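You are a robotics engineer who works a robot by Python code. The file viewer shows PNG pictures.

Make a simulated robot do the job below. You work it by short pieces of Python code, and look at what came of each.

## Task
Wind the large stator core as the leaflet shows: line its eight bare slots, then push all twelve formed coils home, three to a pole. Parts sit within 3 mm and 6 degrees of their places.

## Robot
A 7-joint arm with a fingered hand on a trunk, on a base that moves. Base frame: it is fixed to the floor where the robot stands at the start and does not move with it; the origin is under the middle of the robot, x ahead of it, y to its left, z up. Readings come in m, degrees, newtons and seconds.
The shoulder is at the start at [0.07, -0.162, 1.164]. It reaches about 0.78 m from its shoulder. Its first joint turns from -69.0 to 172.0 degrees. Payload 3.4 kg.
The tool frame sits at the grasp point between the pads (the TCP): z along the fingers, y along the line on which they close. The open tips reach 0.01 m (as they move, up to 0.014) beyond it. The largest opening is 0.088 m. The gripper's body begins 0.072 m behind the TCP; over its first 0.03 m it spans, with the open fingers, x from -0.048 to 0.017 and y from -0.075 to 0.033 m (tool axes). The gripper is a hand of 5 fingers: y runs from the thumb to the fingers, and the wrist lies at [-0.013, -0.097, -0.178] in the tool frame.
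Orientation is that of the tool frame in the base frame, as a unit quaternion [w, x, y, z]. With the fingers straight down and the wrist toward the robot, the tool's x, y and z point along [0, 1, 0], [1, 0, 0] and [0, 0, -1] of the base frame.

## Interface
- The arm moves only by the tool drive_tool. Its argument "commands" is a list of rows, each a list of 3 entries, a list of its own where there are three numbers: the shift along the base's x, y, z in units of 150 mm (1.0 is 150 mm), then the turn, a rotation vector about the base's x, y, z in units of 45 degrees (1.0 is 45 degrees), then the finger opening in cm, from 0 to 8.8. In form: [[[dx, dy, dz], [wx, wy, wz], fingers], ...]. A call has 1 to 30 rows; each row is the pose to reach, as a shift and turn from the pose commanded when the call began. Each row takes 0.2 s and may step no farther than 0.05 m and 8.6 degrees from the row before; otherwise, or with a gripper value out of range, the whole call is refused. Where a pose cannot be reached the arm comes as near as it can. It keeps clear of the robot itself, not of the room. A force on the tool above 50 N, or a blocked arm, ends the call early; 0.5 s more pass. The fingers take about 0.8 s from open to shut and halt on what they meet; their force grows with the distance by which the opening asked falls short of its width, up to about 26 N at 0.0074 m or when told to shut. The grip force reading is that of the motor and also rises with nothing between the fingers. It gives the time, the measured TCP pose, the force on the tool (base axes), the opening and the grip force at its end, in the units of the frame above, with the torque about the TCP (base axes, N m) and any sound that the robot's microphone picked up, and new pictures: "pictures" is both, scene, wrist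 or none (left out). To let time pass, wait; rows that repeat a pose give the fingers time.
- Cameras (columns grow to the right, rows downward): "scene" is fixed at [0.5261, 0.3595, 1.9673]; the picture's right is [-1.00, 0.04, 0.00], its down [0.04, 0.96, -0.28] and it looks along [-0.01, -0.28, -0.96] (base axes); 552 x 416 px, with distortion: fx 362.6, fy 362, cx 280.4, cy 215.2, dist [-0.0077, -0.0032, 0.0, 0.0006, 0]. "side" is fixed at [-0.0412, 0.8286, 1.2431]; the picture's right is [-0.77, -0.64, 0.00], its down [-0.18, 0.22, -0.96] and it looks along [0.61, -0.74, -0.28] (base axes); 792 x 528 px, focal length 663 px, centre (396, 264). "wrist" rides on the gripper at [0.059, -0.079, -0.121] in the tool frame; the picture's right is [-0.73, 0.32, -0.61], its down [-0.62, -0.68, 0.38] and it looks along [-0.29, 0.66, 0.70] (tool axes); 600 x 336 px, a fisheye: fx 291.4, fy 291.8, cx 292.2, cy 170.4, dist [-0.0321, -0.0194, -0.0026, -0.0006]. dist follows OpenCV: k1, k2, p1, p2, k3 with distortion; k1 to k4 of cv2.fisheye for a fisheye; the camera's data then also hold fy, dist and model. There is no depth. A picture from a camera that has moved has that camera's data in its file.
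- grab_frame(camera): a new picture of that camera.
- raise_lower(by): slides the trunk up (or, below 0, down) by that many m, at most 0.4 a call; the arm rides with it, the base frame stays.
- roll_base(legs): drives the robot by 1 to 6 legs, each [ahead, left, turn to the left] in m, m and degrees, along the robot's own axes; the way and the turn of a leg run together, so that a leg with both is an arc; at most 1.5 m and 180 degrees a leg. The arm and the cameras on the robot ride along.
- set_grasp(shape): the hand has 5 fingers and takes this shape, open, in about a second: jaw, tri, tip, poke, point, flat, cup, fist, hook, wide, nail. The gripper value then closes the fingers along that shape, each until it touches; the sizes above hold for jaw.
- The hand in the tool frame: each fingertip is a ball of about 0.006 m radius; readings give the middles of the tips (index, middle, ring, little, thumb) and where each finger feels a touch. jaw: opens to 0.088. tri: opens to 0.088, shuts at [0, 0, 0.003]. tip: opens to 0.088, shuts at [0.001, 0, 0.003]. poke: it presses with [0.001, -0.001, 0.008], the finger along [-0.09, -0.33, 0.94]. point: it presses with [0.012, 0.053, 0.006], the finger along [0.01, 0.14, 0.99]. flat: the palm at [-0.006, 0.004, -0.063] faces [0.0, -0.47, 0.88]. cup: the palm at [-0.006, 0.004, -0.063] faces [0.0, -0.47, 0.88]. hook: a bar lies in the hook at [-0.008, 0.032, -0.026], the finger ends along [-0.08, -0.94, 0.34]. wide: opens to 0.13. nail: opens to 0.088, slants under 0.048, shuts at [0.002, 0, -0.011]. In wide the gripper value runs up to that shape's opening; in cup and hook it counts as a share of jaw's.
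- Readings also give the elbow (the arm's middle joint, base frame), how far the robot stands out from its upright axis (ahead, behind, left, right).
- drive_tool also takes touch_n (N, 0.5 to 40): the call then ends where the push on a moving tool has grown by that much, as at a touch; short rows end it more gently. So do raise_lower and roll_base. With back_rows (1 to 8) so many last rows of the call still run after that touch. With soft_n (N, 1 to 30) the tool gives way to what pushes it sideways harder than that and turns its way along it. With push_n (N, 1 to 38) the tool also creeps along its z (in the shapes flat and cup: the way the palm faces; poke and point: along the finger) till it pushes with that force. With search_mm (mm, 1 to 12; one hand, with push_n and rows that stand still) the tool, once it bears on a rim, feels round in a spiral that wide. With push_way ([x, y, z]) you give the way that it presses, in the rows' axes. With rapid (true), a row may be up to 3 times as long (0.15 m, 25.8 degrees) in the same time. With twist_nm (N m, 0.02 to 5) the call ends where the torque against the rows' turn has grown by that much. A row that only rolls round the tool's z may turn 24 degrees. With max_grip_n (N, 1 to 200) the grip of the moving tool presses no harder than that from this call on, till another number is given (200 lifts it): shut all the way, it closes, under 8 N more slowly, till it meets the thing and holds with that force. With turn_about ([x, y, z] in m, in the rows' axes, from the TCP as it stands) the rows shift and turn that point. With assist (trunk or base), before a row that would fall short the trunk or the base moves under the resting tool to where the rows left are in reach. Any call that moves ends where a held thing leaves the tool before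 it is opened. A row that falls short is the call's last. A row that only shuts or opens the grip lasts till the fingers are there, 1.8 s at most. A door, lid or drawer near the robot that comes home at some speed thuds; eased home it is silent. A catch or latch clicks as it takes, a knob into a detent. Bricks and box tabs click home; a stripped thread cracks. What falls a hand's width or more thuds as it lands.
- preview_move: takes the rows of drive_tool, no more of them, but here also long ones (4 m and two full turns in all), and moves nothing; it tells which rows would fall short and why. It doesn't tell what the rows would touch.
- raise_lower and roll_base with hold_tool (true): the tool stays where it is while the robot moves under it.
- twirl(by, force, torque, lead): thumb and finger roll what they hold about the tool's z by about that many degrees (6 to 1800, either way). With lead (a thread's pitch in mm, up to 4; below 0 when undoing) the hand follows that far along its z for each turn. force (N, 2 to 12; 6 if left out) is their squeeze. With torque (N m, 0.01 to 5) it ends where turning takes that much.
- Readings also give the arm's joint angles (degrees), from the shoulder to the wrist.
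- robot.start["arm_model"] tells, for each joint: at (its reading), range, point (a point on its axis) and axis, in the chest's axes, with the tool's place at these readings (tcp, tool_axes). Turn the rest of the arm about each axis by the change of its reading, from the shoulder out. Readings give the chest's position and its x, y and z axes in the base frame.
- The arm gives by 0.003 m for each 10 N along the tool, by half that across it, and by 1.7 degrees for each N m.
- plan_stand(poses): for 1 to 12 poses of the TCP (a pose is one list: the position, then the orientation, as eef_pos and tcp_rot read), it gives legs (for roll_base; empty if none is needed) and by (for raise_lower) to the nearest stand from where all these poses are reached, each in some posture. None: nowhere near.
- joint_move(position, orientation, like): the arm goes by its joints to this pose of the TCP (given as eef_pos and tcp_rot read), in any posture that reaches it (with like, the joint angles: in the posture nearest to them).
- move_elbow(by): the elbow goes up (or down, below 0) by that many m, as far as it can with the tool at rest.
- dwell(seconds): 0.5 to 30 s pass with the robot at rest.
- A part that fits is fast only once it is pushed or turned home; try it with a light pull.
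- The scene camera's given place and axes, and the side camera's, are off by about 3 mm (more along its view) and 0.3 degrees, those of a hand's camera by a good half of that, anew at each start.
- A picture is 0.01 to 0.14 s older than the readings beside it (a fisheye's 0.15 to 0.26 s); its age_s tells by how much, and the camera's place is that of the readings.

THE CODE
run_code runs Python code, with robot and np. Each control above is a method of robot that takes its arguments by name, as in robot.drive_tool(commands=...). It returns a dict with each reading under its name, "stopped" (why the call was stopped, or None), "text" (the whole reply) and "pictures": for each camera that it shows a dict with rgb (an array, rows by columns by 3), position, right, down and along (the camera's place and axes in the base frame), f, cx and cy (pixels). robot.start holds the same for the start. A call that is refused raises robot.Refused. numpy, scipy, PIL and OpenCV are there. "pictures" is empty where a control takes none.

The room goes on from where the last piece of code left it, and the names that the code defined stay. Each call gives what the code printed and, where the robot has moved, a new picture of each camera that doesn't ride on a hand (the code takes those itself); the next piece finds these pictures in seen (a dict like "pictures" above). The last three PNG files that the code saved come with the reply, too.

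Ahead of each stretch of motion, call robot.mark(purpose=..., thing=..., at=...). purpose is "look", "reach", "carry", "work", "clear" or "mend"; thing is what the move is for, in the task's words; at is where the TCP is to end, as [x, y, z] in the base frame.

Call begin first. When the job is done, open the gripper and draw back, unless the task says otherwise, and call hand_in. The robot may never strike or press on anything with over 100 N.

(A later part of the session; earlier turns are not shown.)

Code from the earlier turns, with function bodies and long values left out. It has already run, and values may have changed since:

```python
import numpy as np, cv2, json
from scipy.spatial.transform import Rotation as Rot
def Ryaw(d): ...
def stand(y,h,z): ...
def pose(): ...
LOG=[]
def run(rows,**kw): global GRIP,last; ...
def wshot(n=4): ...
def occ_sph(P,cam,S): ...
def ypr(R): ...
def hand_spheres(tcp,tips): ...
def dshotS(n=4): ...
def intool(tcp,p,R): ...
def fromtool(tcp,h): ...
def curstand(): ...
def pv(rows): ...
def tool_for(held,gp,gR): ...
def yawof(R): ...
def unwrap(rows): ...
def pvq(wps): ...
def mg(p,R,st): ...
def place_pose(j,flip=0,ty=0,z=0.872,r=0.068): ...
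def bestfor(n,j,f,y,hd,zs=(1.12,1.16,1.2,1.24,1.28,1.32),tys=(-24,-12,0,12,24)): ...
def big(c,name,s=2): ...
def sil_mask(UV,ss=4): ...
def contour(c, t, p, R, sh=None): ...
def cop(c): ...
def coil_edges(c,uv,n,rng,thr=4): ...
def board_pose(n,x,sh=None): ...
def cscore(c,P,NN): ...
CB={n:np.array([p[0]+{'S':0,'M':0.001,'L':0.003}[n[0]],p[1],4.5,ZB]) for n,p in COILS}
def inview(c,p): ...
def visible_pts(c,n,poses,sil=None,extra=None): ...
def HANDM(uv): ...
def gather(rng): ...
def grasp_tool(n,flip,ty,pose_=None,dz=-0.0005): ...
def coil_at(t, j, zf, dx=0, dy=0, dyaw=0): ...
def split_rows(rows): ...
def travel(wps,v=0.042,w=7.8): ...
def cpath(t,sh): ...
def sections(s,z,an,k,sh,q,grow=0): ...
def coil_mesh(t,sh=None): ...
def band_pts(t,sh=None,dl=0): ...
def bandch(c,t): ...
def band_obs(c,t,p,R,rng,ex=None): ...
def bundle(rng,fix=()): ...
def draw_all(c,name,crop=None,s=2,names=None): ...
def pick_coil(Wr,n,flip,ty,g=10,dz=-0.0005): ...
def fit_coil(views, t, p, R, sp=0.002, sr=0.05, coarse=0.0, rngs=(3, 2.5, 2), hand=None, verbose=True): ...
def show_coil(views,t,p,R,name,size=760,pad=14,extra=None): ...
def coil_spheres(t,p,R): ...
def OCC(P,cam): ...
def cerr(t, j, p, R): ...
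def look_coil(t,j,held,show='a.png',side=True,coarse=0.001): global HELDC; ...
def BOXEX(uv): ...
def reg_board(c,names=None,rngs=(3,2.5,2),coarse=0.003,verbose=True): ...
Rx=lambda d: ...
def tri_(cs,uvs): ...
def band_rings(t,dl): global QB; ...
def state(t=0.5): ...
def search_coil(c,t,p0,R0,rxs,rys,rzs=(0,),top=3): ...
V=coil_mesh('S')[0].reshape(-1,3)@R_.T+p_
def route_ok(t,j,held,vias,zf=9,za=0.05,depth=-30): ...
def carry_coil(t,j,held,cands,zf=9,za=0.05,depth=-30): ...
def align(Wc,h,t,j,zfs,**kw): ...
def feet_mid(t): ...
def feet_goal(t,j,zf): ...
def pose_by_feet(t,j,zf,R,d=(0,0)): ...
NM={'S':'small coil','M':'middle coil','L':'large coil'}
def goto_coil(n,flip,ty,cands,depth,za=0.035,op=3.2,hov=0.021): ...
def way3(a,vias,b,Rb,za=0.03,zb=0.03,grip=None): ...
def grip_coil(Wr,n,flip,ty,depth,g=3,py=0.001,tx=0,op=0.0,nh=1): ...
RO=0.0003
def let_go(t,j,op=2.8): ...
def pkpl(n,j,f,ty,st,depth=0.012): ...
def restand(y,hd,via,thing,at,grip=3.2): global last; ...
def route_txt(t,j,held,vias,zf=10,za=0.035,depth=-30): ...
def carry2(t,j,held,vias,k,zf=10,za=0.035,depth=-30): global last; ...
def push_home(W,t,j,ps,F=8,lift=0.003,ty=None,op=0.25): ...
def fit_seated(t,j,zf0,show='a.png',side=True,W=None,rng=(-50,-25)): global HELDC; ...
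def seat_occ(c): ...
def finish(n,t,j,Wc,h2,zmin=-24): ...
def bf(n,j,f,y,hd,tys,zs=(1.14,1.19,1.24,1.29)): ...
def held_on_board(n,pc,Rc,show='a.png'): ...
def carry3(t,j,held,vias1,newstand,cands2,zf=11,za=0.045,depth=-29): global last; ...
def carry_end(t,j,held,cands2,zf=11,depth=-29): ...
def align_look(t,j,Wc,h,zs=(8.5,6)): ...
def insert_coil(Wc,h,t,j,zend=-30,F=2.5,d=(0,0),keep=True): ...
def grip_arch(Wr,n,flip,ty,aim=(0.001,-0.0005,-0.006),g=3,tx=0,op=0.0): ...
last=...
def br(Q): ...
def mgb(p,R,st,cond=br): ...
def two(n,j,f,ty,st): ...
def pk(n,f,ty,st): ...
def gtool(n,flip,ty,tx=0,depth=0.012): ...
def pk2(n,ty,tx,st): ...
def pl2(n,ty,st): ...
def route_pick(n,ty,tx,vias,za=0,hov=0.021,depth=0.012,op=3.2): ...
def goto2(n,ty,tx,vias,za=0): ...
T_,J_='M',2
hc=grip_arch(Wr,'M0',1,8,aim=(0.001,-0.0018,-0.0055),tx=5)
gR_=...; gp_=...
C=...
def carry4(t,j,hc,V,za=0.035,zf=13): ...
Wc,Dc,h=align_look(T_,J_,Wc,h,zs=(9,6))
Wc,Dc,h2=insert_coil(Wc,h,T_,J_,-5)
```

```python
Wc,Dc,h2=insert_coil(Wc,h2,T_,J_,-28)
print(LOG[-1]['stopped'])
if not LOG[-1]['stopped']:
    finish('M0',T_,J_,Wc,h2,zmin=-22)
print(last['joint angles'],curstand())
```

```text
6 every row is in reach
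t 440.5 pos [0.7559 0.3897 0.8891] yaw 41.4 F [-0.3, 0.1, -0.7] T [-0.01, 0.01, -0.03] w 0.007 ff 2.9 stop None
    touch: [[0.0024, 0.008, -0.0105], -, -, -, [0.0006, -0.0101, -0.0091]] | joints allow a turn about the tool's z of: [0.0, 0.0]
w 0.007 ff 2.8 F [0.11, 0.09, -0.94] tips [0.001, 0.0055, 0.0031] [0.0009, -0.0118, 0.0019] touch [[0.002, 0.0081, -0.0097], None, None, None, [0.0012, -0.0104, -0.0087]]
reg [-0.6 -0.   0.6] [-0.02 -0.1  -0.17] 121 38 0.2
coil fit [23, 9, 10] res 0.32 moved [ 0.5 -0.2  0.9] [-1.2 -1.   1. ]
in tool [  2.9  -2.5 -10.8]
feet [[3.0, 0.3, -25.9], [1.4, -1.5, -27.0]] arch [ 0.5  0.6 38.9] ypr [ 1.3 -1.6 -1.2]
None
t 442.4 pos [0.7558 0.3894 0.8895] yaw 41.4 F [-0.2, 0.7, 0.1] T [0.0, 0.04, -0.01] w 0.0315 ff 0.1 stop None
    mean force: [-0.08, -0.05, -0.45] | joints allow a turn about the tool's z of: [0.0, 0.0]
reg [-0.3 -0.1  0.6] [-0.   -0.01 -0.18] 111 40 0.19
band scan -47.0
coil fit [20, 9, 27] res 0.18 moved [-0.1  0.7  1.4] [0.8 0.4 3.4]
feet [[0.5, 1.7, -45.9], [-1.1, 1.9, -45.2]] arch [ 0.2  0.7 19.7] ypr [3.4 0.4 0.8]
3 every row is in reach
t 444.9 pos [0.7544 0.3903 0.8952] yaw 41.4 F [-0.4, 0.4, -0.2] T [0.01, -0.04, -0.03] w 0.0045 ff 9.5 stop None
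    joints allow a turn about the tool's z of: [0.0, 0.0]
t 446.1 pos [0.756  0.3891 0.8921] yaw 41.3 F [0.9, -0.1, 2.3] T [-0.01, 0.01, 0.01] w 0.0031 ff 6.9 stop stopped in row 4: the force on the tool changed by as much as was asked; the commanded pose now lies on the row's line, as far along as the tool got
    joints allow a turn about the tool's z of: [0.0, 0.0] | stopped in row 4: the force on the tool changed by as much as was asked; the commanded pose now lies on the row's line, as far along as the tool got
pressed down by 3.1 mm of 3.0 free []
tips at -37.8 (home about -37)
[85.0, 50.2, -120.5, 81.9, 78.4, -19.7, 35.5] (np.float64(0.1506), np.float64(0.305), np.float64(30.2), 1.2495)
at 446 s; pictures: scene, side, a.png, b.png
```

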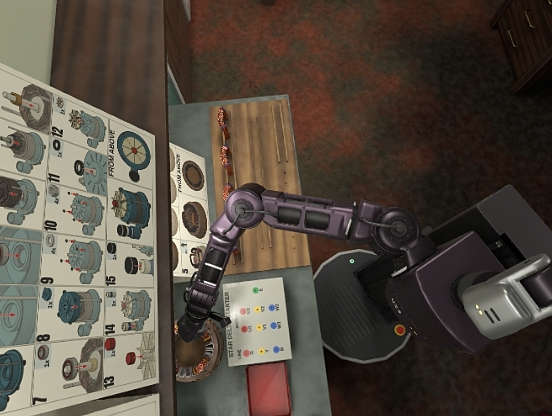

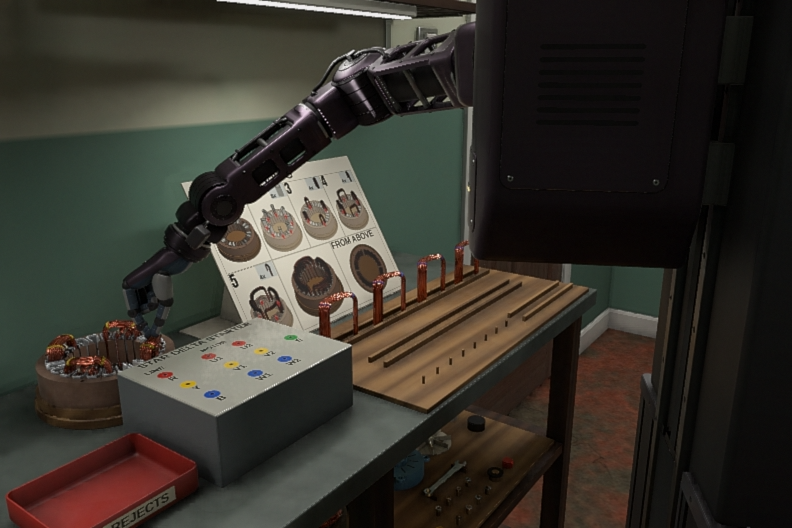

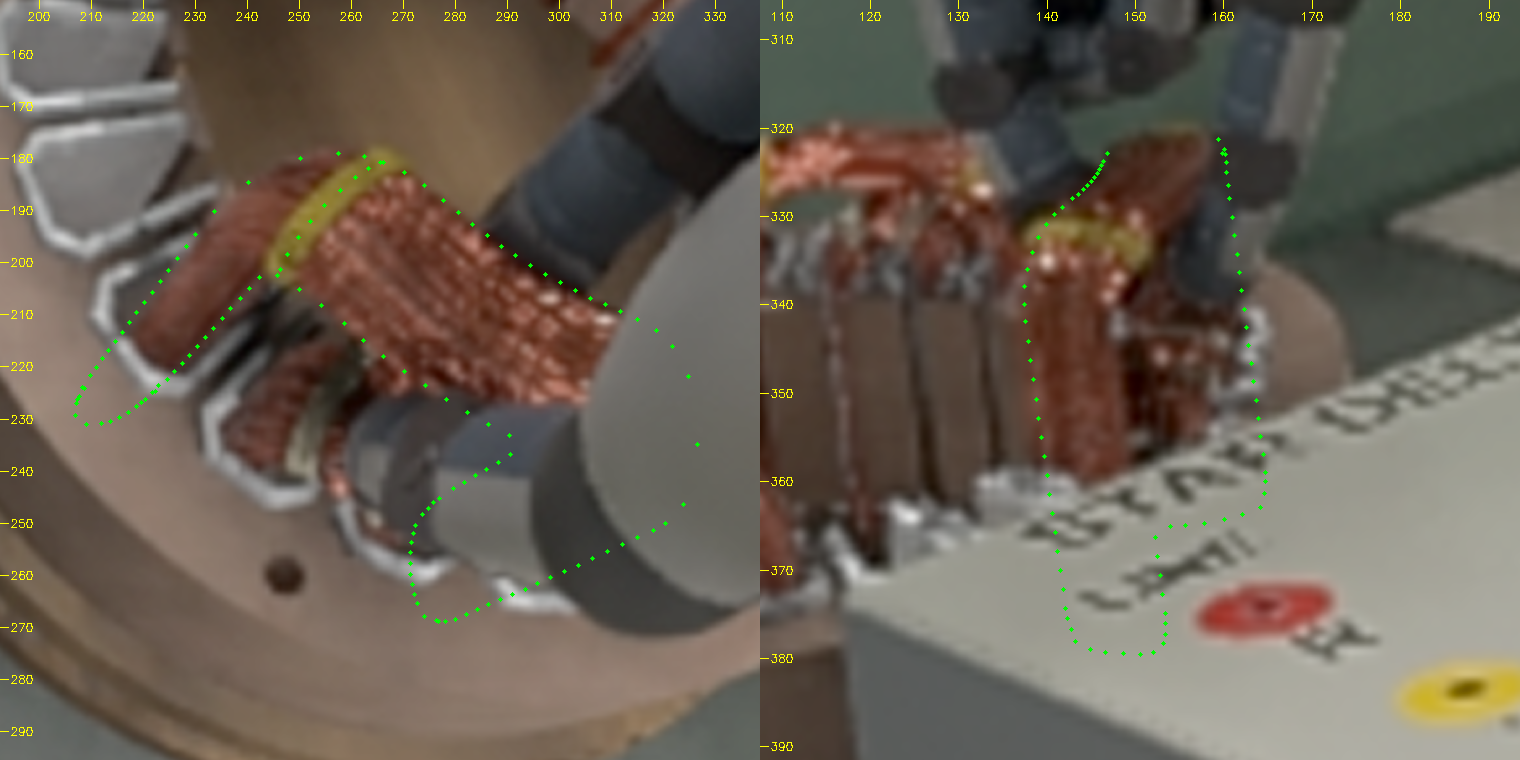

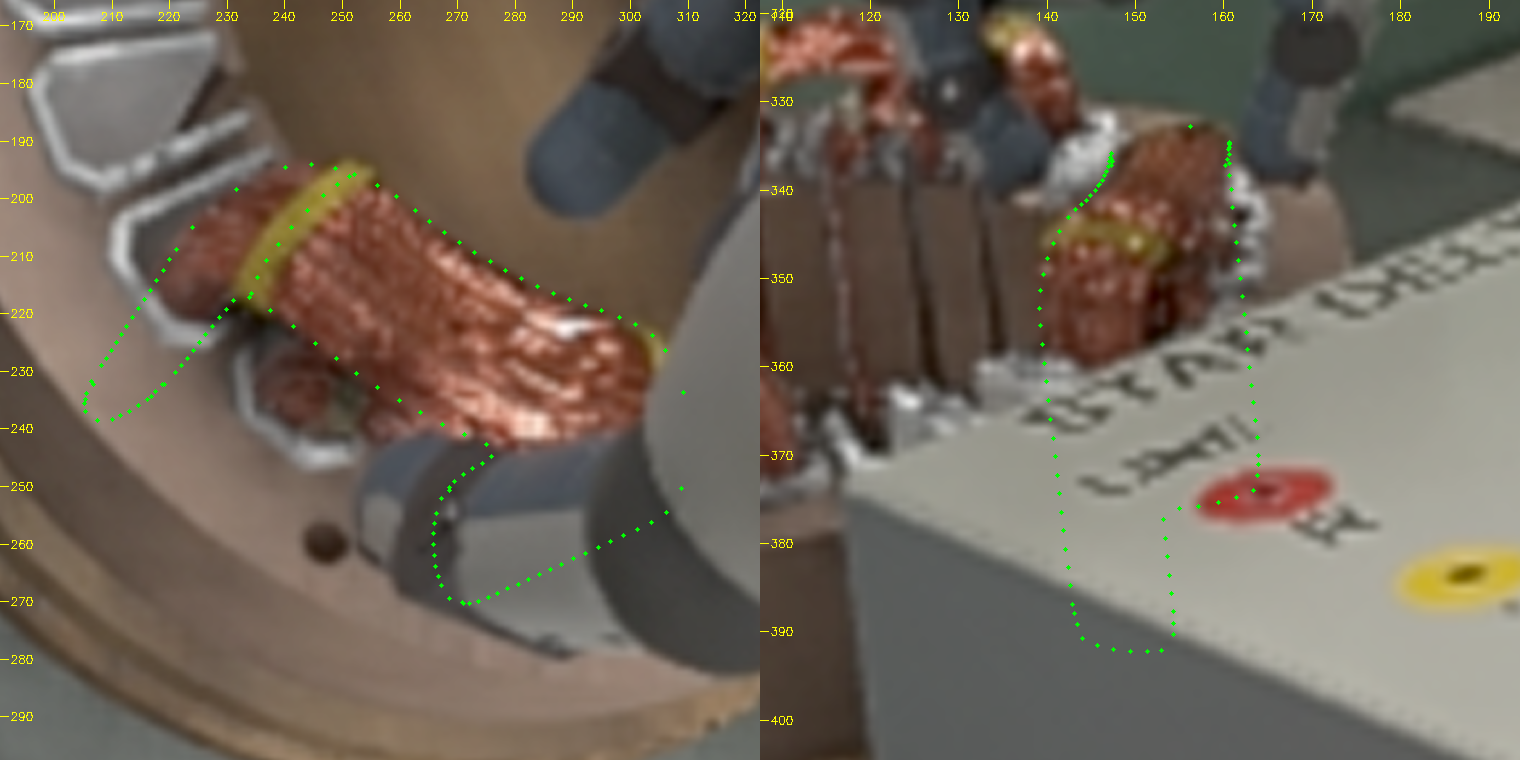

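```python
for y,hd in ((0.305,30),(0.26,30),(0.22,30),(0.26,40),(0.22,40),(0.18,40),(0.22,50),(0.16,50)):
    print(y,hd)
    for n in ('L1','L2','L3'):
        print('   ',[bf(n,j,0,y,hd,(-26,-18,-10,0,10,22),zs=(1.14,1.2,1.26)) for j in (0,1,3)])
    print('    L0',[max((pk2('L0',ty,tx,stand(y,hd,z)),ty,z) for ty in (-12,0,10) for z in (1.19,1.24,1.29)) for tx in (8,14)])
V0=[(0.735,0.33,0.955,55,6,0),(0.70,0.24,0.955,100,4,4),(0.68,0.16,0.945,145,2,9)]
for ty,tx in ((0,8),(0,14),(8,14),(-10,14),(0,18)):
    w,g_=route_pick('L0',ty,tx,V0,za=0.035); print(ty,tx,pvq(w+[(g_,None,None),(g_+[0,0,0.04],None,None)]))
```

```text
0.305 30
    [('L1', 0, 34, -10, 1.26), ('L1', 1, 31, -26, 1.26), ('L1', 3, 16, 22, 1.26)]
    [('L2', 0, 36, 0, 1.2), ('L2', 1, 33, -26, 1.26), ('L2', 3, 14, 10, 1.26)]
    [('L3', 0, 27, -26, 1.2), ('L3', 1, 28, -26, 1.14), ('L3', 3, -1, 22, 1.26)]
    L0 [(4, 0, 1.19), (9, 0, 1.19)]
0.26 30
    [('L1', 0, 29, 10, 1.14), ('L1', 1, 25, -26, 1.26), ('L1', 3, 15, 22, 1.26)]
    [('L2', 0, 32, -10, 1.2), ('L2', 1, 32, -26, 1.26), ('L2', 3, 15, 22, 1.26)]
    [('L3', 0, 33, -18, 1.2), ('L3', 1, 32, -26, 1.26), ('L3', 3, -1, 22, 1.26)]
    L0 [(4, 10, 1.29), (8, -12, 1.29)]
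0.22 30
    [('L1', 0, 19, -10, 1.14), ('L1', 1, 17, -26, 1.2), ('L1', 3, 15, 22, 1.26)]
    [('L2', 0, 29, -18, 1.14), ('L2', 1, 31, -26, 1.2), ('L2', 3, 15, 22, 1.26)]
    [('L3', 0, 30, -18, 1.14), ('L3', 1, 31, -26, 1.2), ('L3', 3, -1, 22, 1.26)]
    L0 [(8, -12, 1.29), (12, -12, 1.29)]
0.26 40
    [('L1', 0, 31, 0, 1.26), ('L1', 1, 27, -18, 1.26), ('L1', 3, 13, 22, 1.26)]
    [('L2', 0, 35, 0, 1.26), ('L2', 1, 34, -26, 1.26), ('L2', 3, 13, 22, 1.26)]
    [('L3', 0, 31, -26, 1.26), ('L3', 1, 34, -26, 1.2), ('L3', 3, -1, 22, 1.26)]
    L0 [(10, 10, 1.19), (16, 10, 1.19)]
0.22 40
    [('L1', 0, 25, -10, 1.26), ('L1', 1, 22, -18, 1.26), ('L1', 3, 14, 22, 1.26)]
    [('L2', 0, 29, 10, 1.2), ('L2', 1, 33, -26, 1.26), ('L2', 3, 14, 22, 1.26)]
    [('L3', 0, 34, -10, 1.2), ('L3', 1, 33, -26, 1.2), ('L3', 3, 0, 0, 1.14)]
    L0 [(10, 0, 1.19), (16, 0, 1.19)]
0.18 40
    [('L1', 0, 20, 10, 1.14), ('L1', 1, 16, -26, 1.26), ('L1', 3, 13, 22, 1.26)]
    [('L2', 0, 23, -18, 1.2), ('L2', 1, 29, -26, 1.26), ('L2', 3, 13, 22, 1.26)]
    [('L3', 0, 30, 0, 1.14), ('L3', 1, 29, -26, 1.26), ('L3', 3, 7, 10, 1.2)]
    L0 [(8, -12, 1.29), (14, -12, 1.19)]
0.22 50
    [('L1', 0, 30, 10, 1.26), ('L1', 1, 23, -18, 1.26), ('L1', 3, 11, 22, 1.26)]
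    [('L2', 0, 35, 0, 1.26), ('L2', 1, 29, -18, 1.26), ('L2', 3, 11, 22, 1.26)]
    [('L3', 0, 30, -18, 1.26), ('L3', 1, 37, -26, 1.26), ('L3', 3, -1, 22, 1.26)]
    L0 [(15, 10, 1.19), (20, 0, 1.24)]
0.16 50
    [('L1', 0, 18, 10, 1.2), ('L1', 1, 17, -18, 1.26), ('L1', 3, 12, 22, 1.26)]
    [('L2', 0, 27, 10, 1.2), ('L2', 1, 30, -26, 1.26), ('L2', 3, 12, 22, 1.26)]
    [('L3', 0, 31, -18, 1.2), ('L3', 1, 33, -26, 1.26), ('L3', 3, 7, 10, 1.2)]
    L0 [(15, 0, 1.19), (21, 0, 1.19)]
0 8 (True, 20, 'every row is in reach')
0 14 (True, 21, 'every row is in reach')
8 14 (True, 20, 'every row is in reach')
-10 14 (True, 21, 'every row is in reach')
0 18 (True, 21, 'every row is in reach')
at 446 s; pictures: scene, side
```

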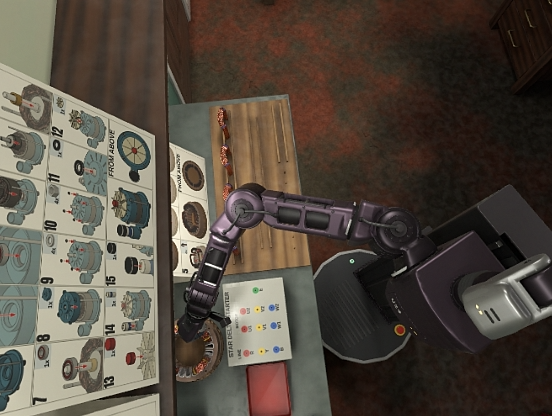

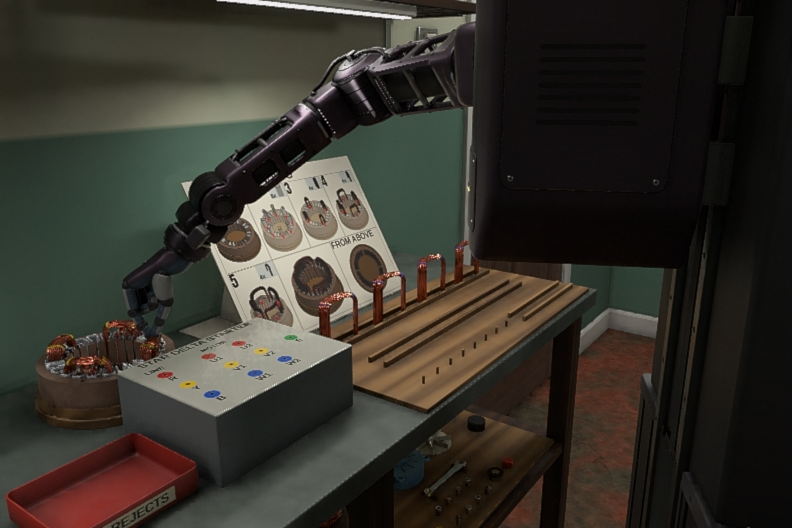

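```python
V0=[(0.735,0.33,0.955,55,6,0),(0.70,0.24,0.955,100,4,4),(0.68,0.16,0.945,145,2,8)]
Wr=goto2('L0',0,11,V0,za=0.035)
print(last['chest position'])
```

```text
21 every row is in reach
23 every row is in reach
t 451.3 pos [0.6692 0.1176 0.9106] yaw -175.0 F [0.6, -0.3, -0.3] T [0.02, 0.01, 0.01] w 0.0305 ff 0.1 stop None
    joints allow a turn about the tool's z of: [120.0, -50.0]
    [95.9, 71.1, -129.1, 83.3, 111.4, -79.1, -150.7] [0.5413, 0.0168, 1.2452]
board reg [-1.8 -0.8  1. ] [ 0.15  0.01 -0.01] 221 0.33
coil fit [71, 10] res 0.24 moved [ 0.7 -0.3  1.3] [ 0.1  0.3 -0.3]
was [0.6732 0.1162 4.6024 0.8116]
[0.6739 0.1159 0.887 ] [4.3 0.3 0.1]
[0.1513, 0.3033, 1.2509]
at 452 s; pictures: scene, side, a.png
```

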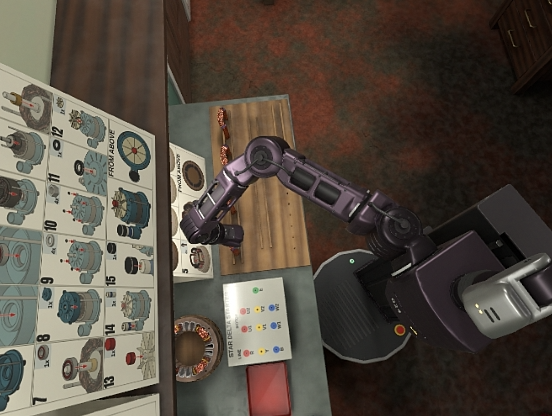

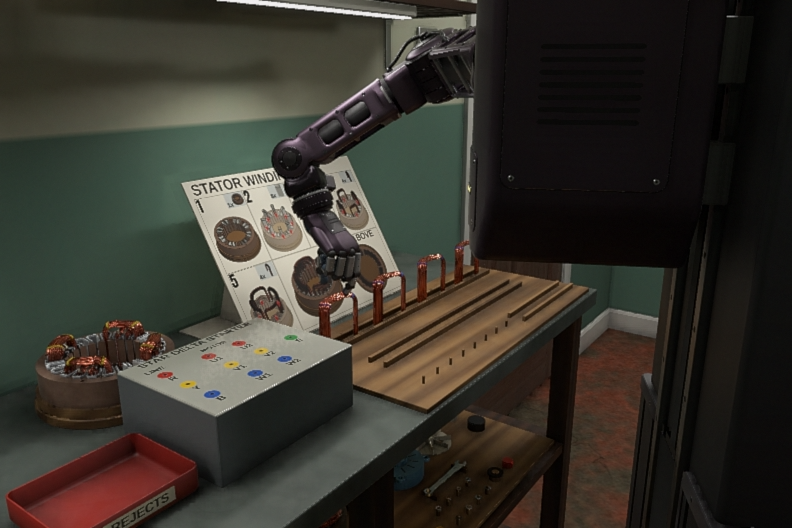

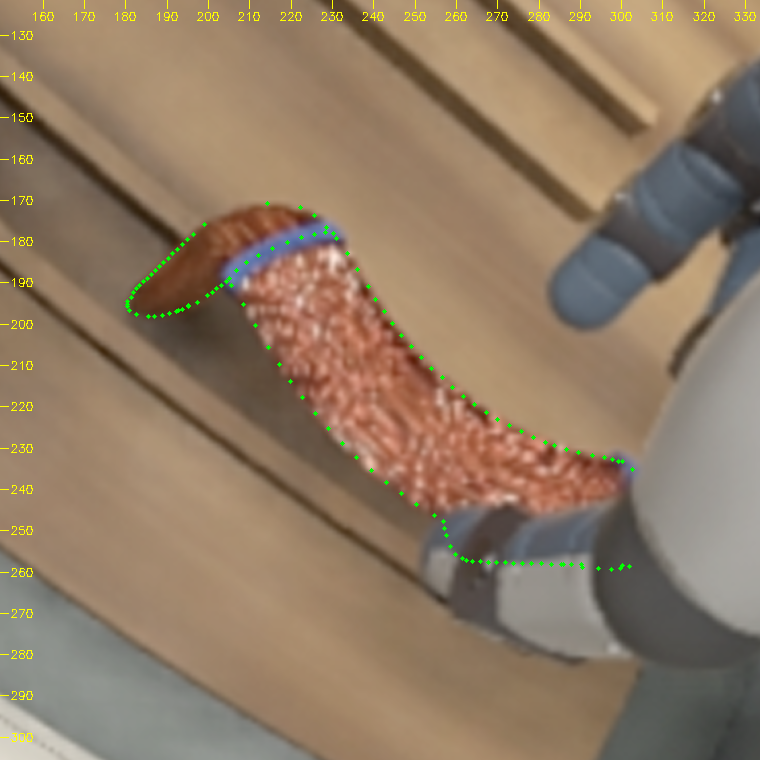

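```python
T_,J_='L',2
hc=grip_arch(Wr,'L0',1,0,aim=(0.001,-0.001,-0.006),tx=11)
print(last['joint angles'])
C=[[(0.672,0.12,0.925,160,2,12),(0.675,0.135,0.95,125,2,10),(0.685,0.18,0.985,95,2,6),(0.705,0.26,0.992,68,1,3),(0.735,0.34,0.988,48,0,0)],
   [(0.672,0.12,0.92,155,2,14),(0.675,0.135,0.945,115,2,12),(0.685,0.18,0.985,85,2,6),(0.705,0.26,0.992,60,1,3),(0.735,0.34,0.988,46,0,0)]]
for v in C: route_ok(T_,J_,hc,v,zf=15,za=0.03)
```

```text
shift [  6.   -0.6 -35.3] turn [-0.2 -0.  -0.6]
6 every row is in reach
t 454.7 pos [0.6754 0.1168 0.8743] yaw -175.8 F [-0.3, -0.3, 0.1] T [0.0, -0.01, -0.02] w 0.002 ff 3.0 stop None
    mean force: [0.13, -0.08, 0.11] | touch: [[0.0021, 0.0023, -0.0133], -, -, -, [0.0008, -0.0145, -0.0076]] | joints allow a turn about the tool's z of: [160.0, -60.0]
w 0.002 ff 3.2 F [-0.04, -0.01, -0.06] tips [0.0003, 0.0032, 0.003] [-0.0002, -0.0153, 0.0033] touch [[0.0017, 0.0019, -0.0135], None, None, None, [0.0002, -0.0145, -0.0085]]
coil fit [43, 5] res 0.37 moved [ 6.6  1.9 11.2] [-3.8  1.2 -1.3]
in tool [ -1.   -8.7 -20.9] ypr [ 2.9  1.2 -3.8] rise 11.2
[88.3, 66.9, -128.3, 76.7, 113.9, -74.3, -153.7]
21 every row is in reach
21 every row is in reach
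at 455 s; pictures: scene, side, a.png
```

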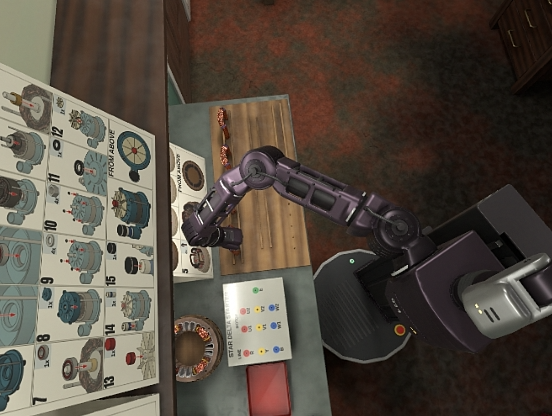

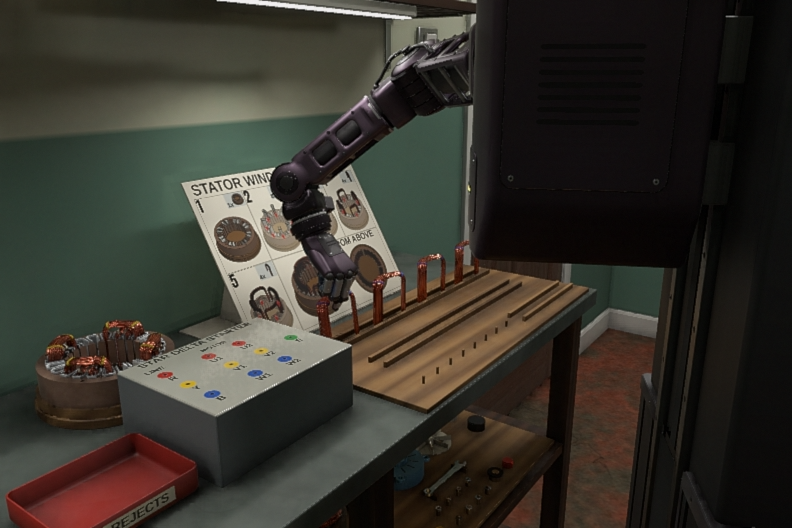

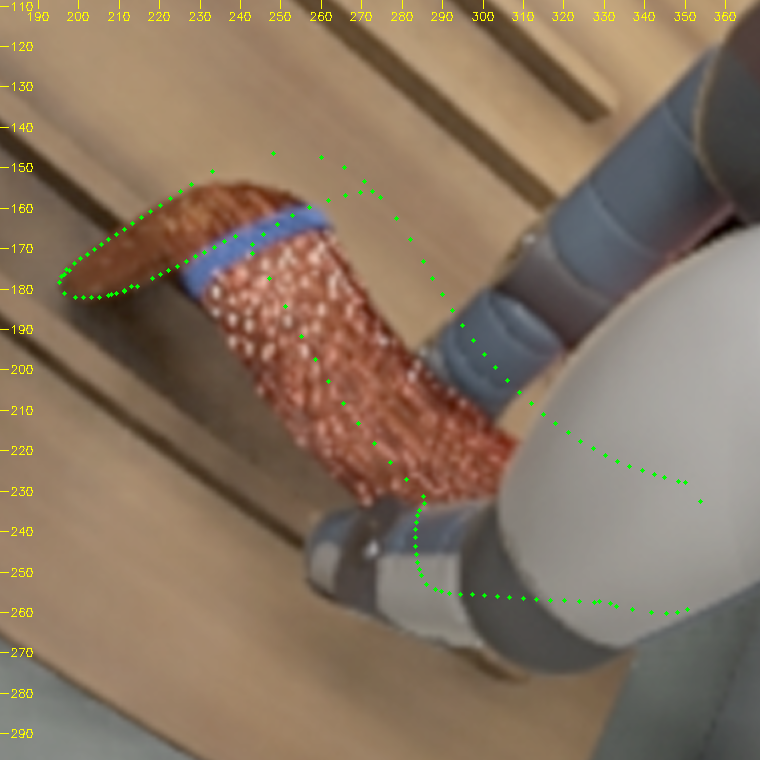

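```python
W=wshot(8); p,R=W['tcp']; pc,Rc=board_pose('L0',CB['L0'])
for g in ([1,-6,-11],[2,-6,-13],[0,-5,-9]):
  for tl in (0,4):
    p1,R1=fit_coil([W],'L',p+R@np.array(g)/1000,Rc@Rot.from_euler('y',tl,degrees=True).as_matrix(),coarse=0.002,sp=0.003,hand=hand_spheres(W['tcp'],W['tips'])); h_=intool(W['tcp'],p1,R1); print(g,tl,np.round(h_[0]*1000,1),np.round(ypr(R1),1),np.round((p1-pc)*1000,1))
show_coil([W],'L',p1,R1,'a.png')
D=dshotS(6); 
from PIL import Image
Image.fromarray(np.uint8(np.clip(D['rgb'][240:360,290:390],0,255))).resize((800,960),Image.BICUBIC).save('b.png')
```

```text
coil fit [65, 10] res 0.41 moved [2.5 0.2 2.6] [-1.2  6.7  2.3]
[1, -6, -11] 0 [  0.8  -8.9 -13.1] [ 6.6  6.8 -1.1] [8.3 0.6 3.6]
coil fit [65, 10] res 0.43 moved [2.3 0.2 2.8] [-1.2  2.8  2.3]
[1, -6, -11] 4 [  0.8  -8.9 -13.1] [ 6.6  6.8 -1. ] [8.3 0.6 3.6]
coil fit [66, 10] res 0.39 moved [2.9 1.3 0.3] [-1.3  6.5  1.8]
[2, -6, -13] 0 [  0.7  -8.9 -12.7] [ 6.   6.5 -1.2] [8.3 0.7 3.3]
coil fit [66, 10] res 0.38 moved [2.9 1.3 0.4] [-1.4  2.5  1.7]
[2, -6, -13] 4 [  0.7  -8.9 -12.7] [ 5.9  6.5 -1.2] [8.3 0.7 3.2]
coil fit [66, 10] res 0.36 moved [ 3.1 -0.8  4.7] [-1.2  6.8  2.4]
[0, -5, -9] 0 [  0.8  -8.9 -13. ] [ 6.6  6.8 -1.1] [8.2 0.6 3.5]
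coil fit [66, 10] res 0.37 moved [ 2.7 -0.8  4.9] [-1.3  2.8  2.3]
[0, -5, -9] 4 [  0.8  -8.9 -13. ] [ 6.6  6.8 -1. ] [8.3 0.6 3.6]
at 455 s; pictures: a.png, b.png
```

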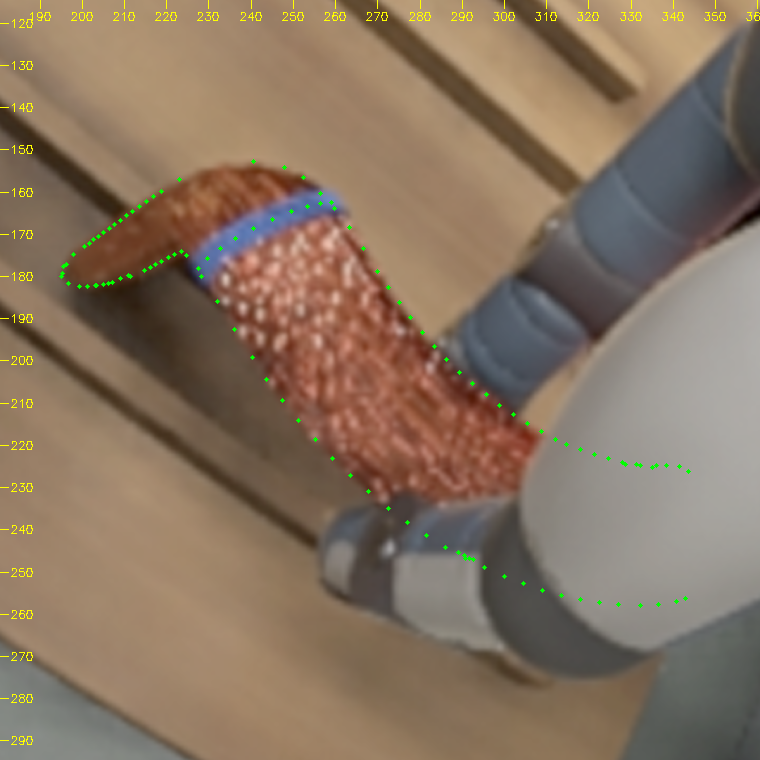

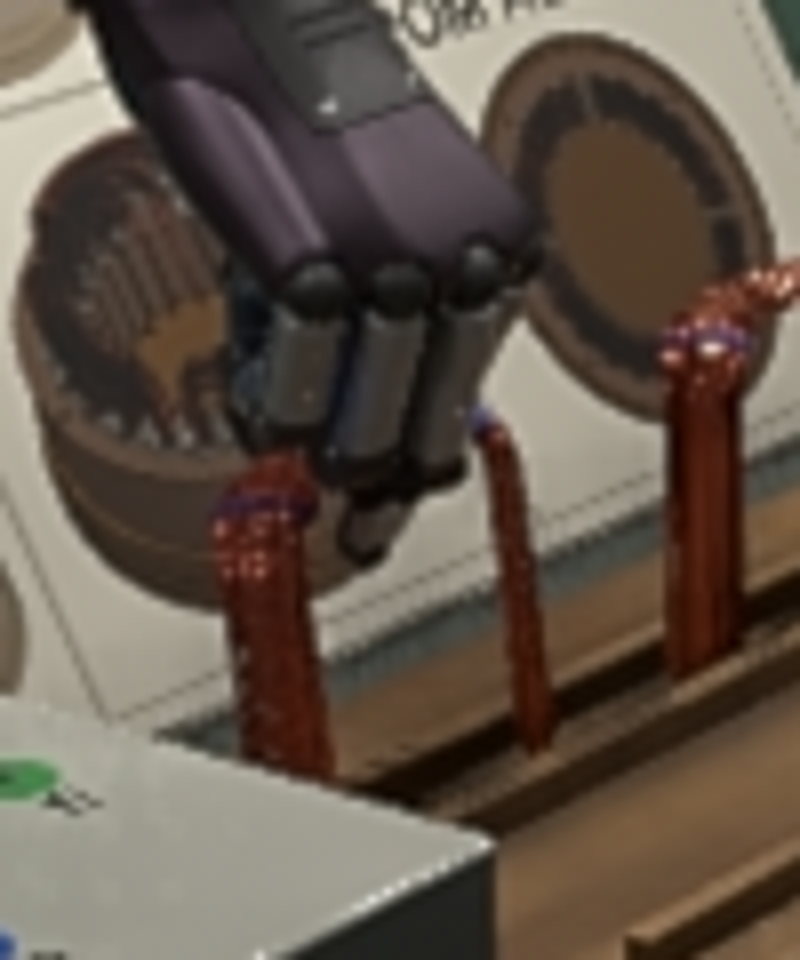

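```python
hc=h_
e=tool_for(hc,*coil_at(T_,J_,-27))
robot.mark(purpose='carry',thing=NM[T_],at=[float(v) for v in e[0]])
rows=[[[0,0,d/0.15],[0,0,0],0.0] for d in (0.004,0.011,0.021,0.029,0.032)]
if pv(rows):
    run(rows); state(0.6)
def held_search(t,hc,side=True,show='a.png',tilts=(-18,-14,-10,-6,-3,0,4),dys=(0,0.003)):
    W=wshot(6); D=dshotS(6); D['wt']=0.6; D['ex']=BOXEX; hs=hand_spheres(W['tcp'],W['tips']); best=None
    V=coil_mesh(t)[0]
    for tl in tilts:
        for dy in dys:
            p,R=fromtool(W['tcp'],(hc[0]+[0,dy,0],hc[1])); R=R@Rot.from_euler('y',tl,degrees=True).as_matrix()
            p1,R1=fit_coil([W],t,p,R,coarse=0,sp=0.003,hand=hs,verbose=False,rngs=(4,3,2.5,2))
            I,NN,uv,_=contour(W,t,p1,R1); P=V[I[:,0],I[:,1]]@R1.T+p1; ok=~occ_sph(P,W['position'],hs*[1,1,1,1.15])&~HANDM(uv)
            s=cscore(W,P[ok],NN[ok]); h=intool(W['tcp'],p1,R1)
            if best is None or s>best[0]: best=(s,p1,R1,h)
    s,p1,R1,h=best; print('score',round(float(s),1),'in tool',np.round(h[0]*1000,1),'ypr',np.round(ypr(R1),1))
    show_coil([W,D],t,p1,R1,show); return h
hc2=held_search('L',hc)
```

```text
5 every row is in reach
t 456.8 pos [0.6753 0.1167 0.9065] yaw -175.8 F [-0.6, 0.2, -0.4] T [0.01, 0.02, 0.0] w 0.002 ff 3.4 stop None
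    touch: [[0.002, 0.0015, -0.0121], -, -, -, [0.0013, -0.0145, -0.0082]] | joints allow a turn about the tool's z of: [120.0, -50.0]
w 0.0026 ff 2.6 F [-0.01, -0.17, -0.84] tips [0.0003, 0.0032, 0.003] [0.0003, -0.0155, 0.0029] touch [[0.0021, 0.0018, -0.0132], None, None, None, [0.0012, -0.0147, -0.0083]]
score 9.0 in tool [  0.7  -9.2 -13.2] ypr [ 6.5  8.1 -1.9]
at 457 s; pictures: scene, side, a.png
```

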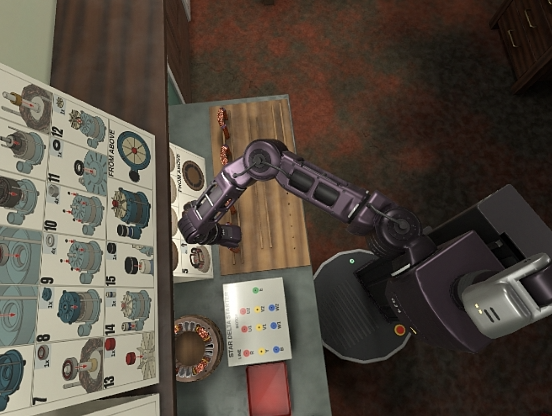

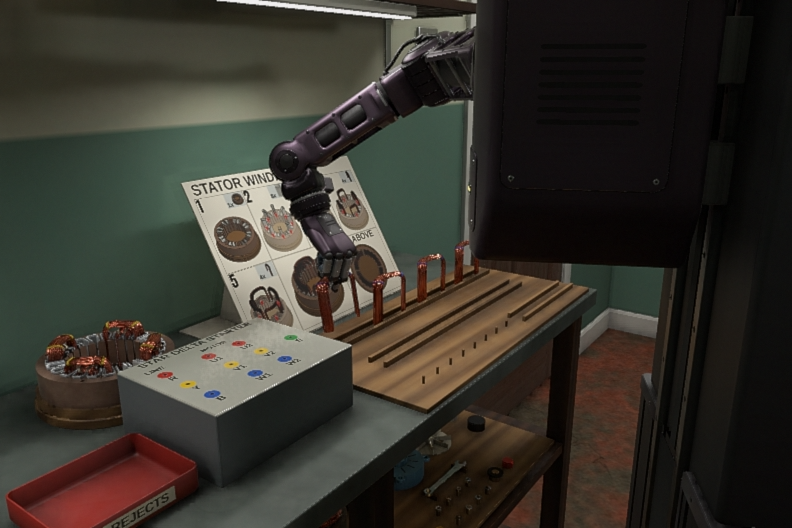

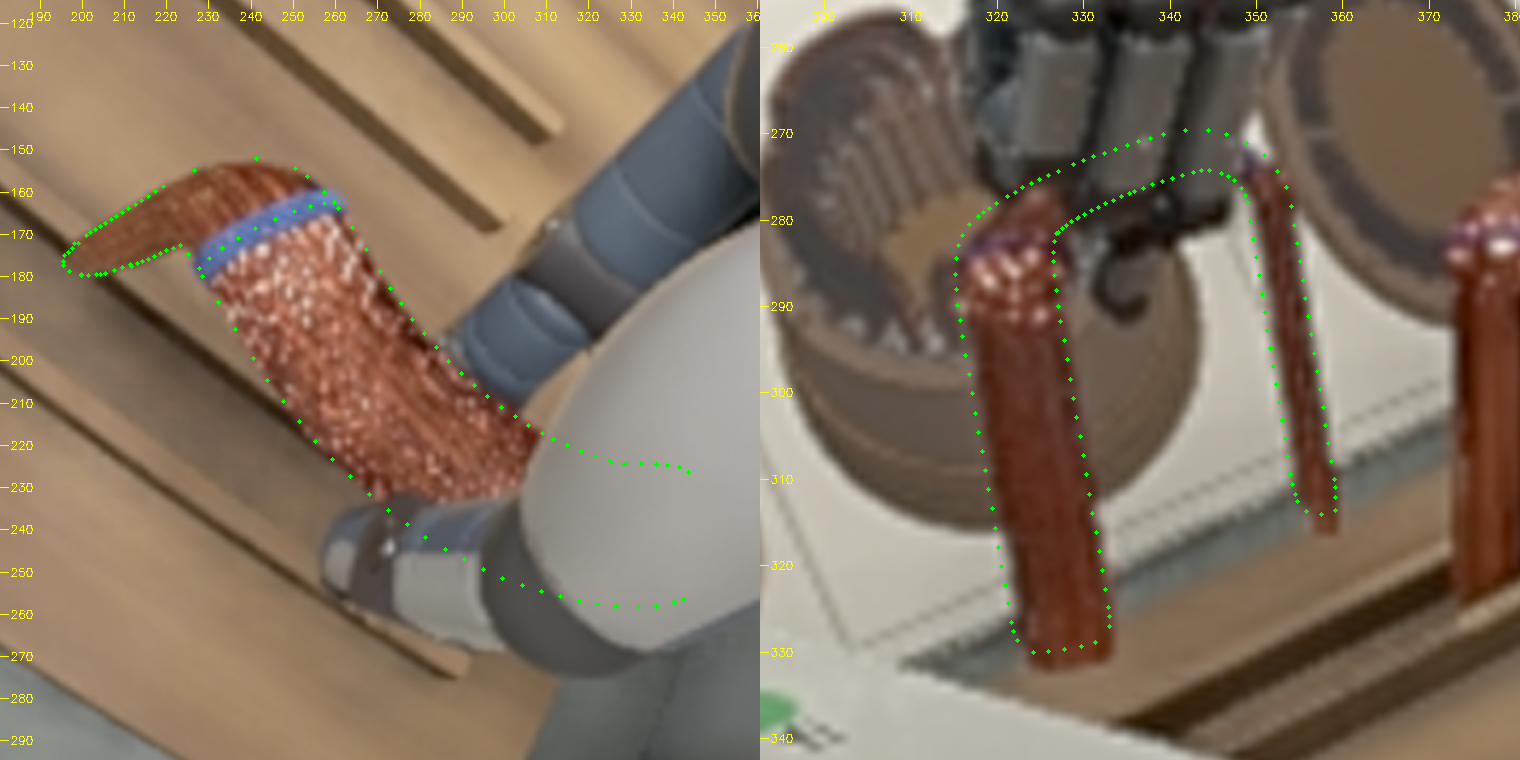

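```python
hc=hc2
gp_,gR_=tool_for(hc,*coil_at(T_,J_,15)); print(np.round(gp_,3),np.round(Rot.from_matrix(Ryaw(yawof(gR_)).T@gR_).as_euler('yx',degrees=True),1),yawof(gR_))
V=[(0.673,0.122,0.925,160,2,13),(0.675,0.135,0.95,125,2,15),(0.685,0.18,0.985,95,2,16),(0.705,0.26,0.992,68,1,17),(0.738,0.345,0.988,47,0,18)]
if route_ok(T_,J_,hc,V,zf=15,za=0):
    w=way3(pose()[0],V,gp_,gR_,za=0,zb=0.025)
    if travel(w,v=0.032,w=6.2):
        state(0.8); Wc,Dc,h=look_coil(T_,J_,hc)
```

```text
Traceback (most recent call last):
  File "code189", line 2, in <module>
    gp_,gR_=tool_for(hc,*coil_at(T_,J_,15)); print(np.round(gp_,3),np.round(Rot.from_matrix(Ryaw(yawof(gR_)).T@gR_).as_euler('yx',degrees=True),1),yawof(gR_))
                                                                            ~~~~~~~~~~~~~~~~~~~~~~~~~~~~~~~~~~~~~~~~~~~~~~~~^^^^^^^^^^^^^^^^^^^
ValueError: Expected 3 axes, got yx.
at 457 s; pictures: none, as the robot has not moved
```

```python
hc=hc2
gp_,gR_=tool_for(hc,*coil_at(T_,J_,15)); print(np.round(gp_,3),np.round(Rot.from_matrix(Ryaw(yawof(gR_)).T@gR_).as_euler('yxz',degrees=True),1),yawof(gR_))
V=[(0.673,0.122,0.925,160,2,13),(0.675,0.135,0.95,125,2,15),(0.685,0.18,0.985,95,2,16),(0.705,0.26,0.992,68,1,17),(0.738,0.345,0.988,47,0,18)]
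if route_ok(T_,J_,hc,V,zf=15,za=0):
    w=way3(pose()[0],V,gp_,gR_,za=0,zb=0.025)
    if travel(w,v=0.032,w=6.2):
        state(0.8); Wc,Dc,h=look_coil(T_,J_,hc)
```

```text
[0.756 0.391 0.935] [-1.9 18.9  0. ] 38.357702042637655
19 every row is in reach
13 every row is in reach
t 460.5 pos [0.6826 0.1607 0.9707] yaw 107.1 F [-0.1, -0.1, -0.9] T [-0.01, -0.01, 0.0] w 0.0028 ff 3.4 stop None
    touch: [[0.0023, 0.0033, -0.0128], -, -, -, [0.0013, -0.0146, -0.0082]] | joints allow a turn about the tool's z of: [110.0, -40.0]
    [99.5, 81.0, -117.3, 93.1, 112.5, -65.6, -72.4] [0.5066, -0.0203, 1.2513]
14 every row is in reach
t 463.5 pos [0.7578 0.3921 0.9353] yaw 38.5 F [-0.7, 0.5, -0.6] T [-0.02, 0.02, -0.01] w 0.0027 ff 2.4 stop None
    touch: [[0.0027, 0.0029, -0.0124], -, -, -, [0.0005, -0.0132, -0.0069]] | joints allow a turn about the tool's z of: [80.0, -60.0]
    [94.3, 40.1, -122.9, 76.1, 89.3, -46.2, 30.4] [0.6019, 0.174, 1.2526]
w 0.0027 ff 3.3 F [0.05, 0.0, -1.03] tips [0.0007, 0.0046, 0.0044] [-0.0002, -0.0136, 0.0029] touch [[0.0022, 0.0036, -0.0132], None, None, None, [0.0011, -0.0144, -0.0082]]
reg [-1.3 -0.2 -1. ] [-0.03 -0.27 -0.1 ] 107 51 0.19
coil fit [50, 10, 78] res 0.32 moved [-1.6  0.5 -1.3] [-1.   0.7 -0.9]
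in tool [  0.3  -7.2 -12.4]
feet [[-2.1, -2.9, 14.4], [-2.4, 0.6, 13.3]] arch [-1.5 -0.2 87.7] ypr [-0.9  1.  -0.8]
at 464 s; pictures: scene, side, a.png
```

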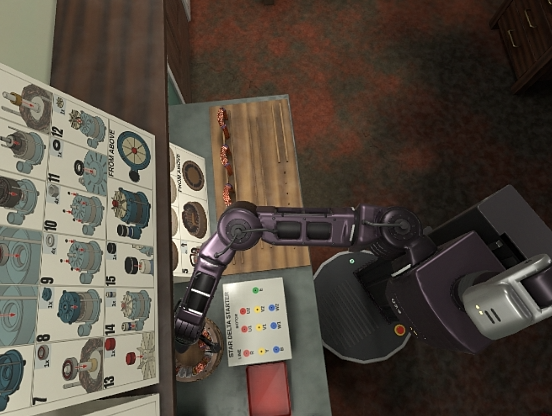

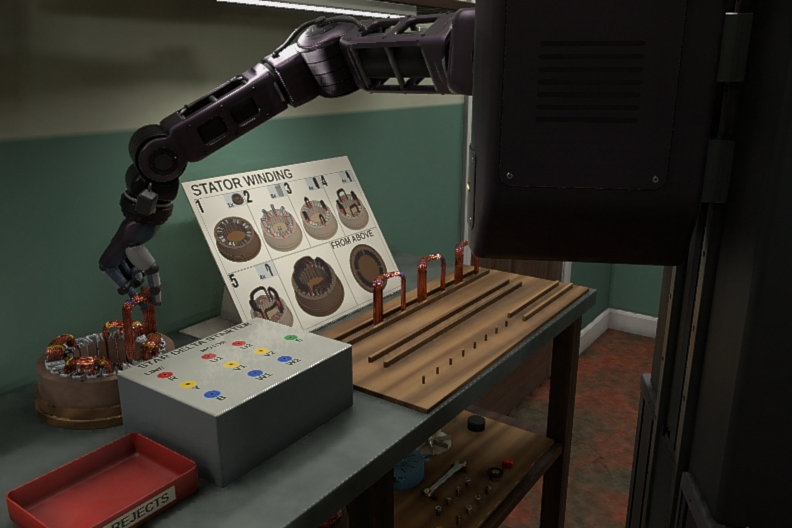

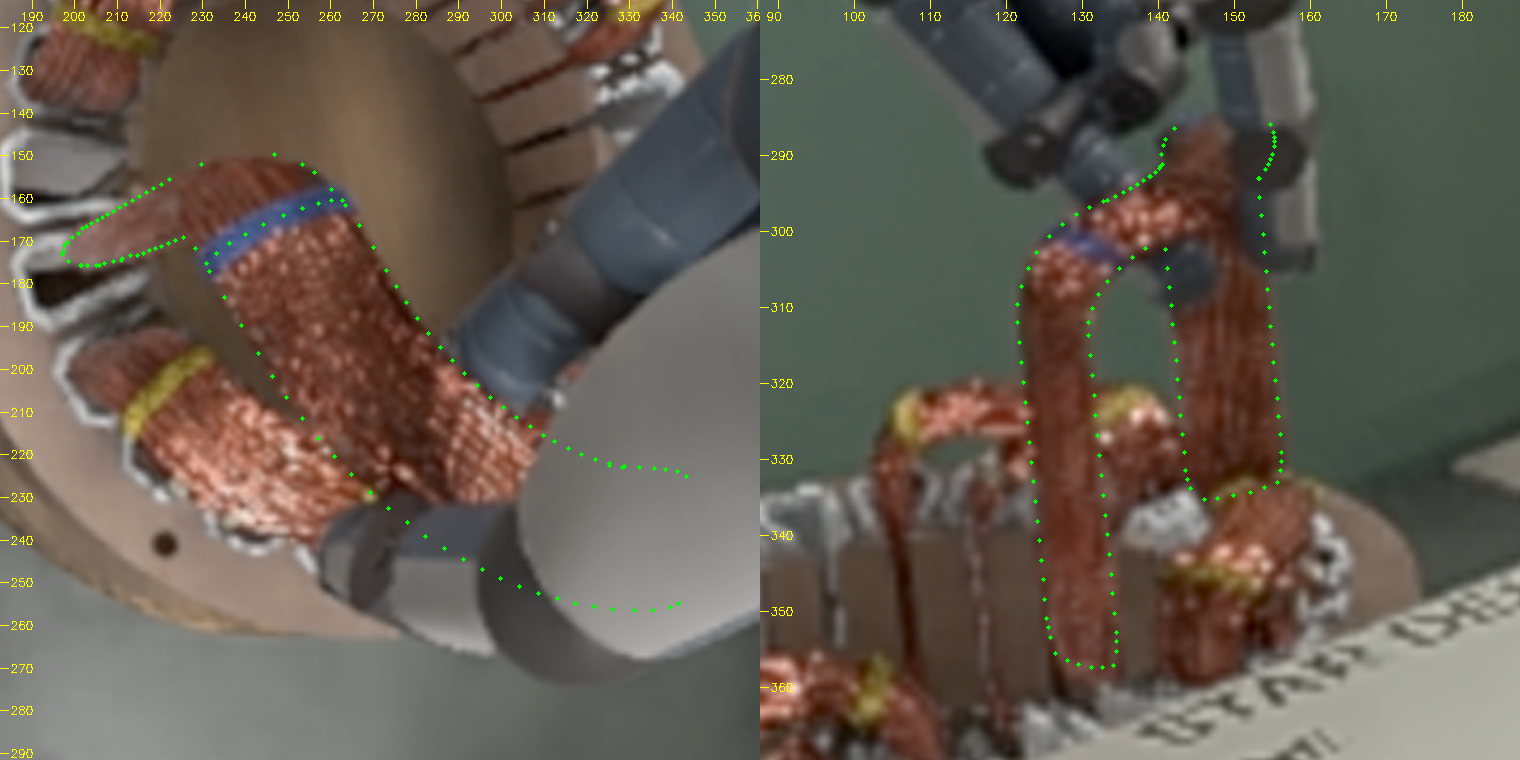

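```python
Wc,Dc,h=align_look(T_,J_,Wc,h,zs=(10,6.5))
```

```text
4 every row is in reach
t 465.3 pos [0.7552 0.3893 0.928 ] yaw 39.0 F [-0.9, 0.6, -0.8] T [0.01, 0.0, -0.04] w 0.0027 ff 3.2 stop None
    touch: [[0.0021, 0.0035, -0.013], -, -, -, [0.0012, -0.0143, -0.0074]] | joints allow a turn about the tool's z of: [80.0, -60.0]
w 0.0027 ff 3.2 F [-0.19, -0.14, -1.22] tips [0.0007, 0.0046, 0.0044] [-0.0002, -0.0136, 0.0029] touch [[0.0026, 0.0026, -0.0132], None, None, None, [0.0012, -0.0136, -0.0087]]
[94.9, 40.0, -123.4, 76.7, 89.5, -47.5, 29.7]
reg [-1.3  0.2 -0. ] [ 0.02 -0.18 -0.21] 114 50 0.19
coil fit [58, 10, 61] res 0.26 moved [ 0.   0.  -0.1] [-0.8  0.  -0.1]
in tool [  0.3  -7.2 -12.3]
feet [[2.2, 0.6, 6.6], [1.3, -2.1, 5.4]] arch [ 2.1  0.2 80.1] ypr [-0.2 -0.1 -0.9]
at 466 s; pictures: scene, side, a.png
```

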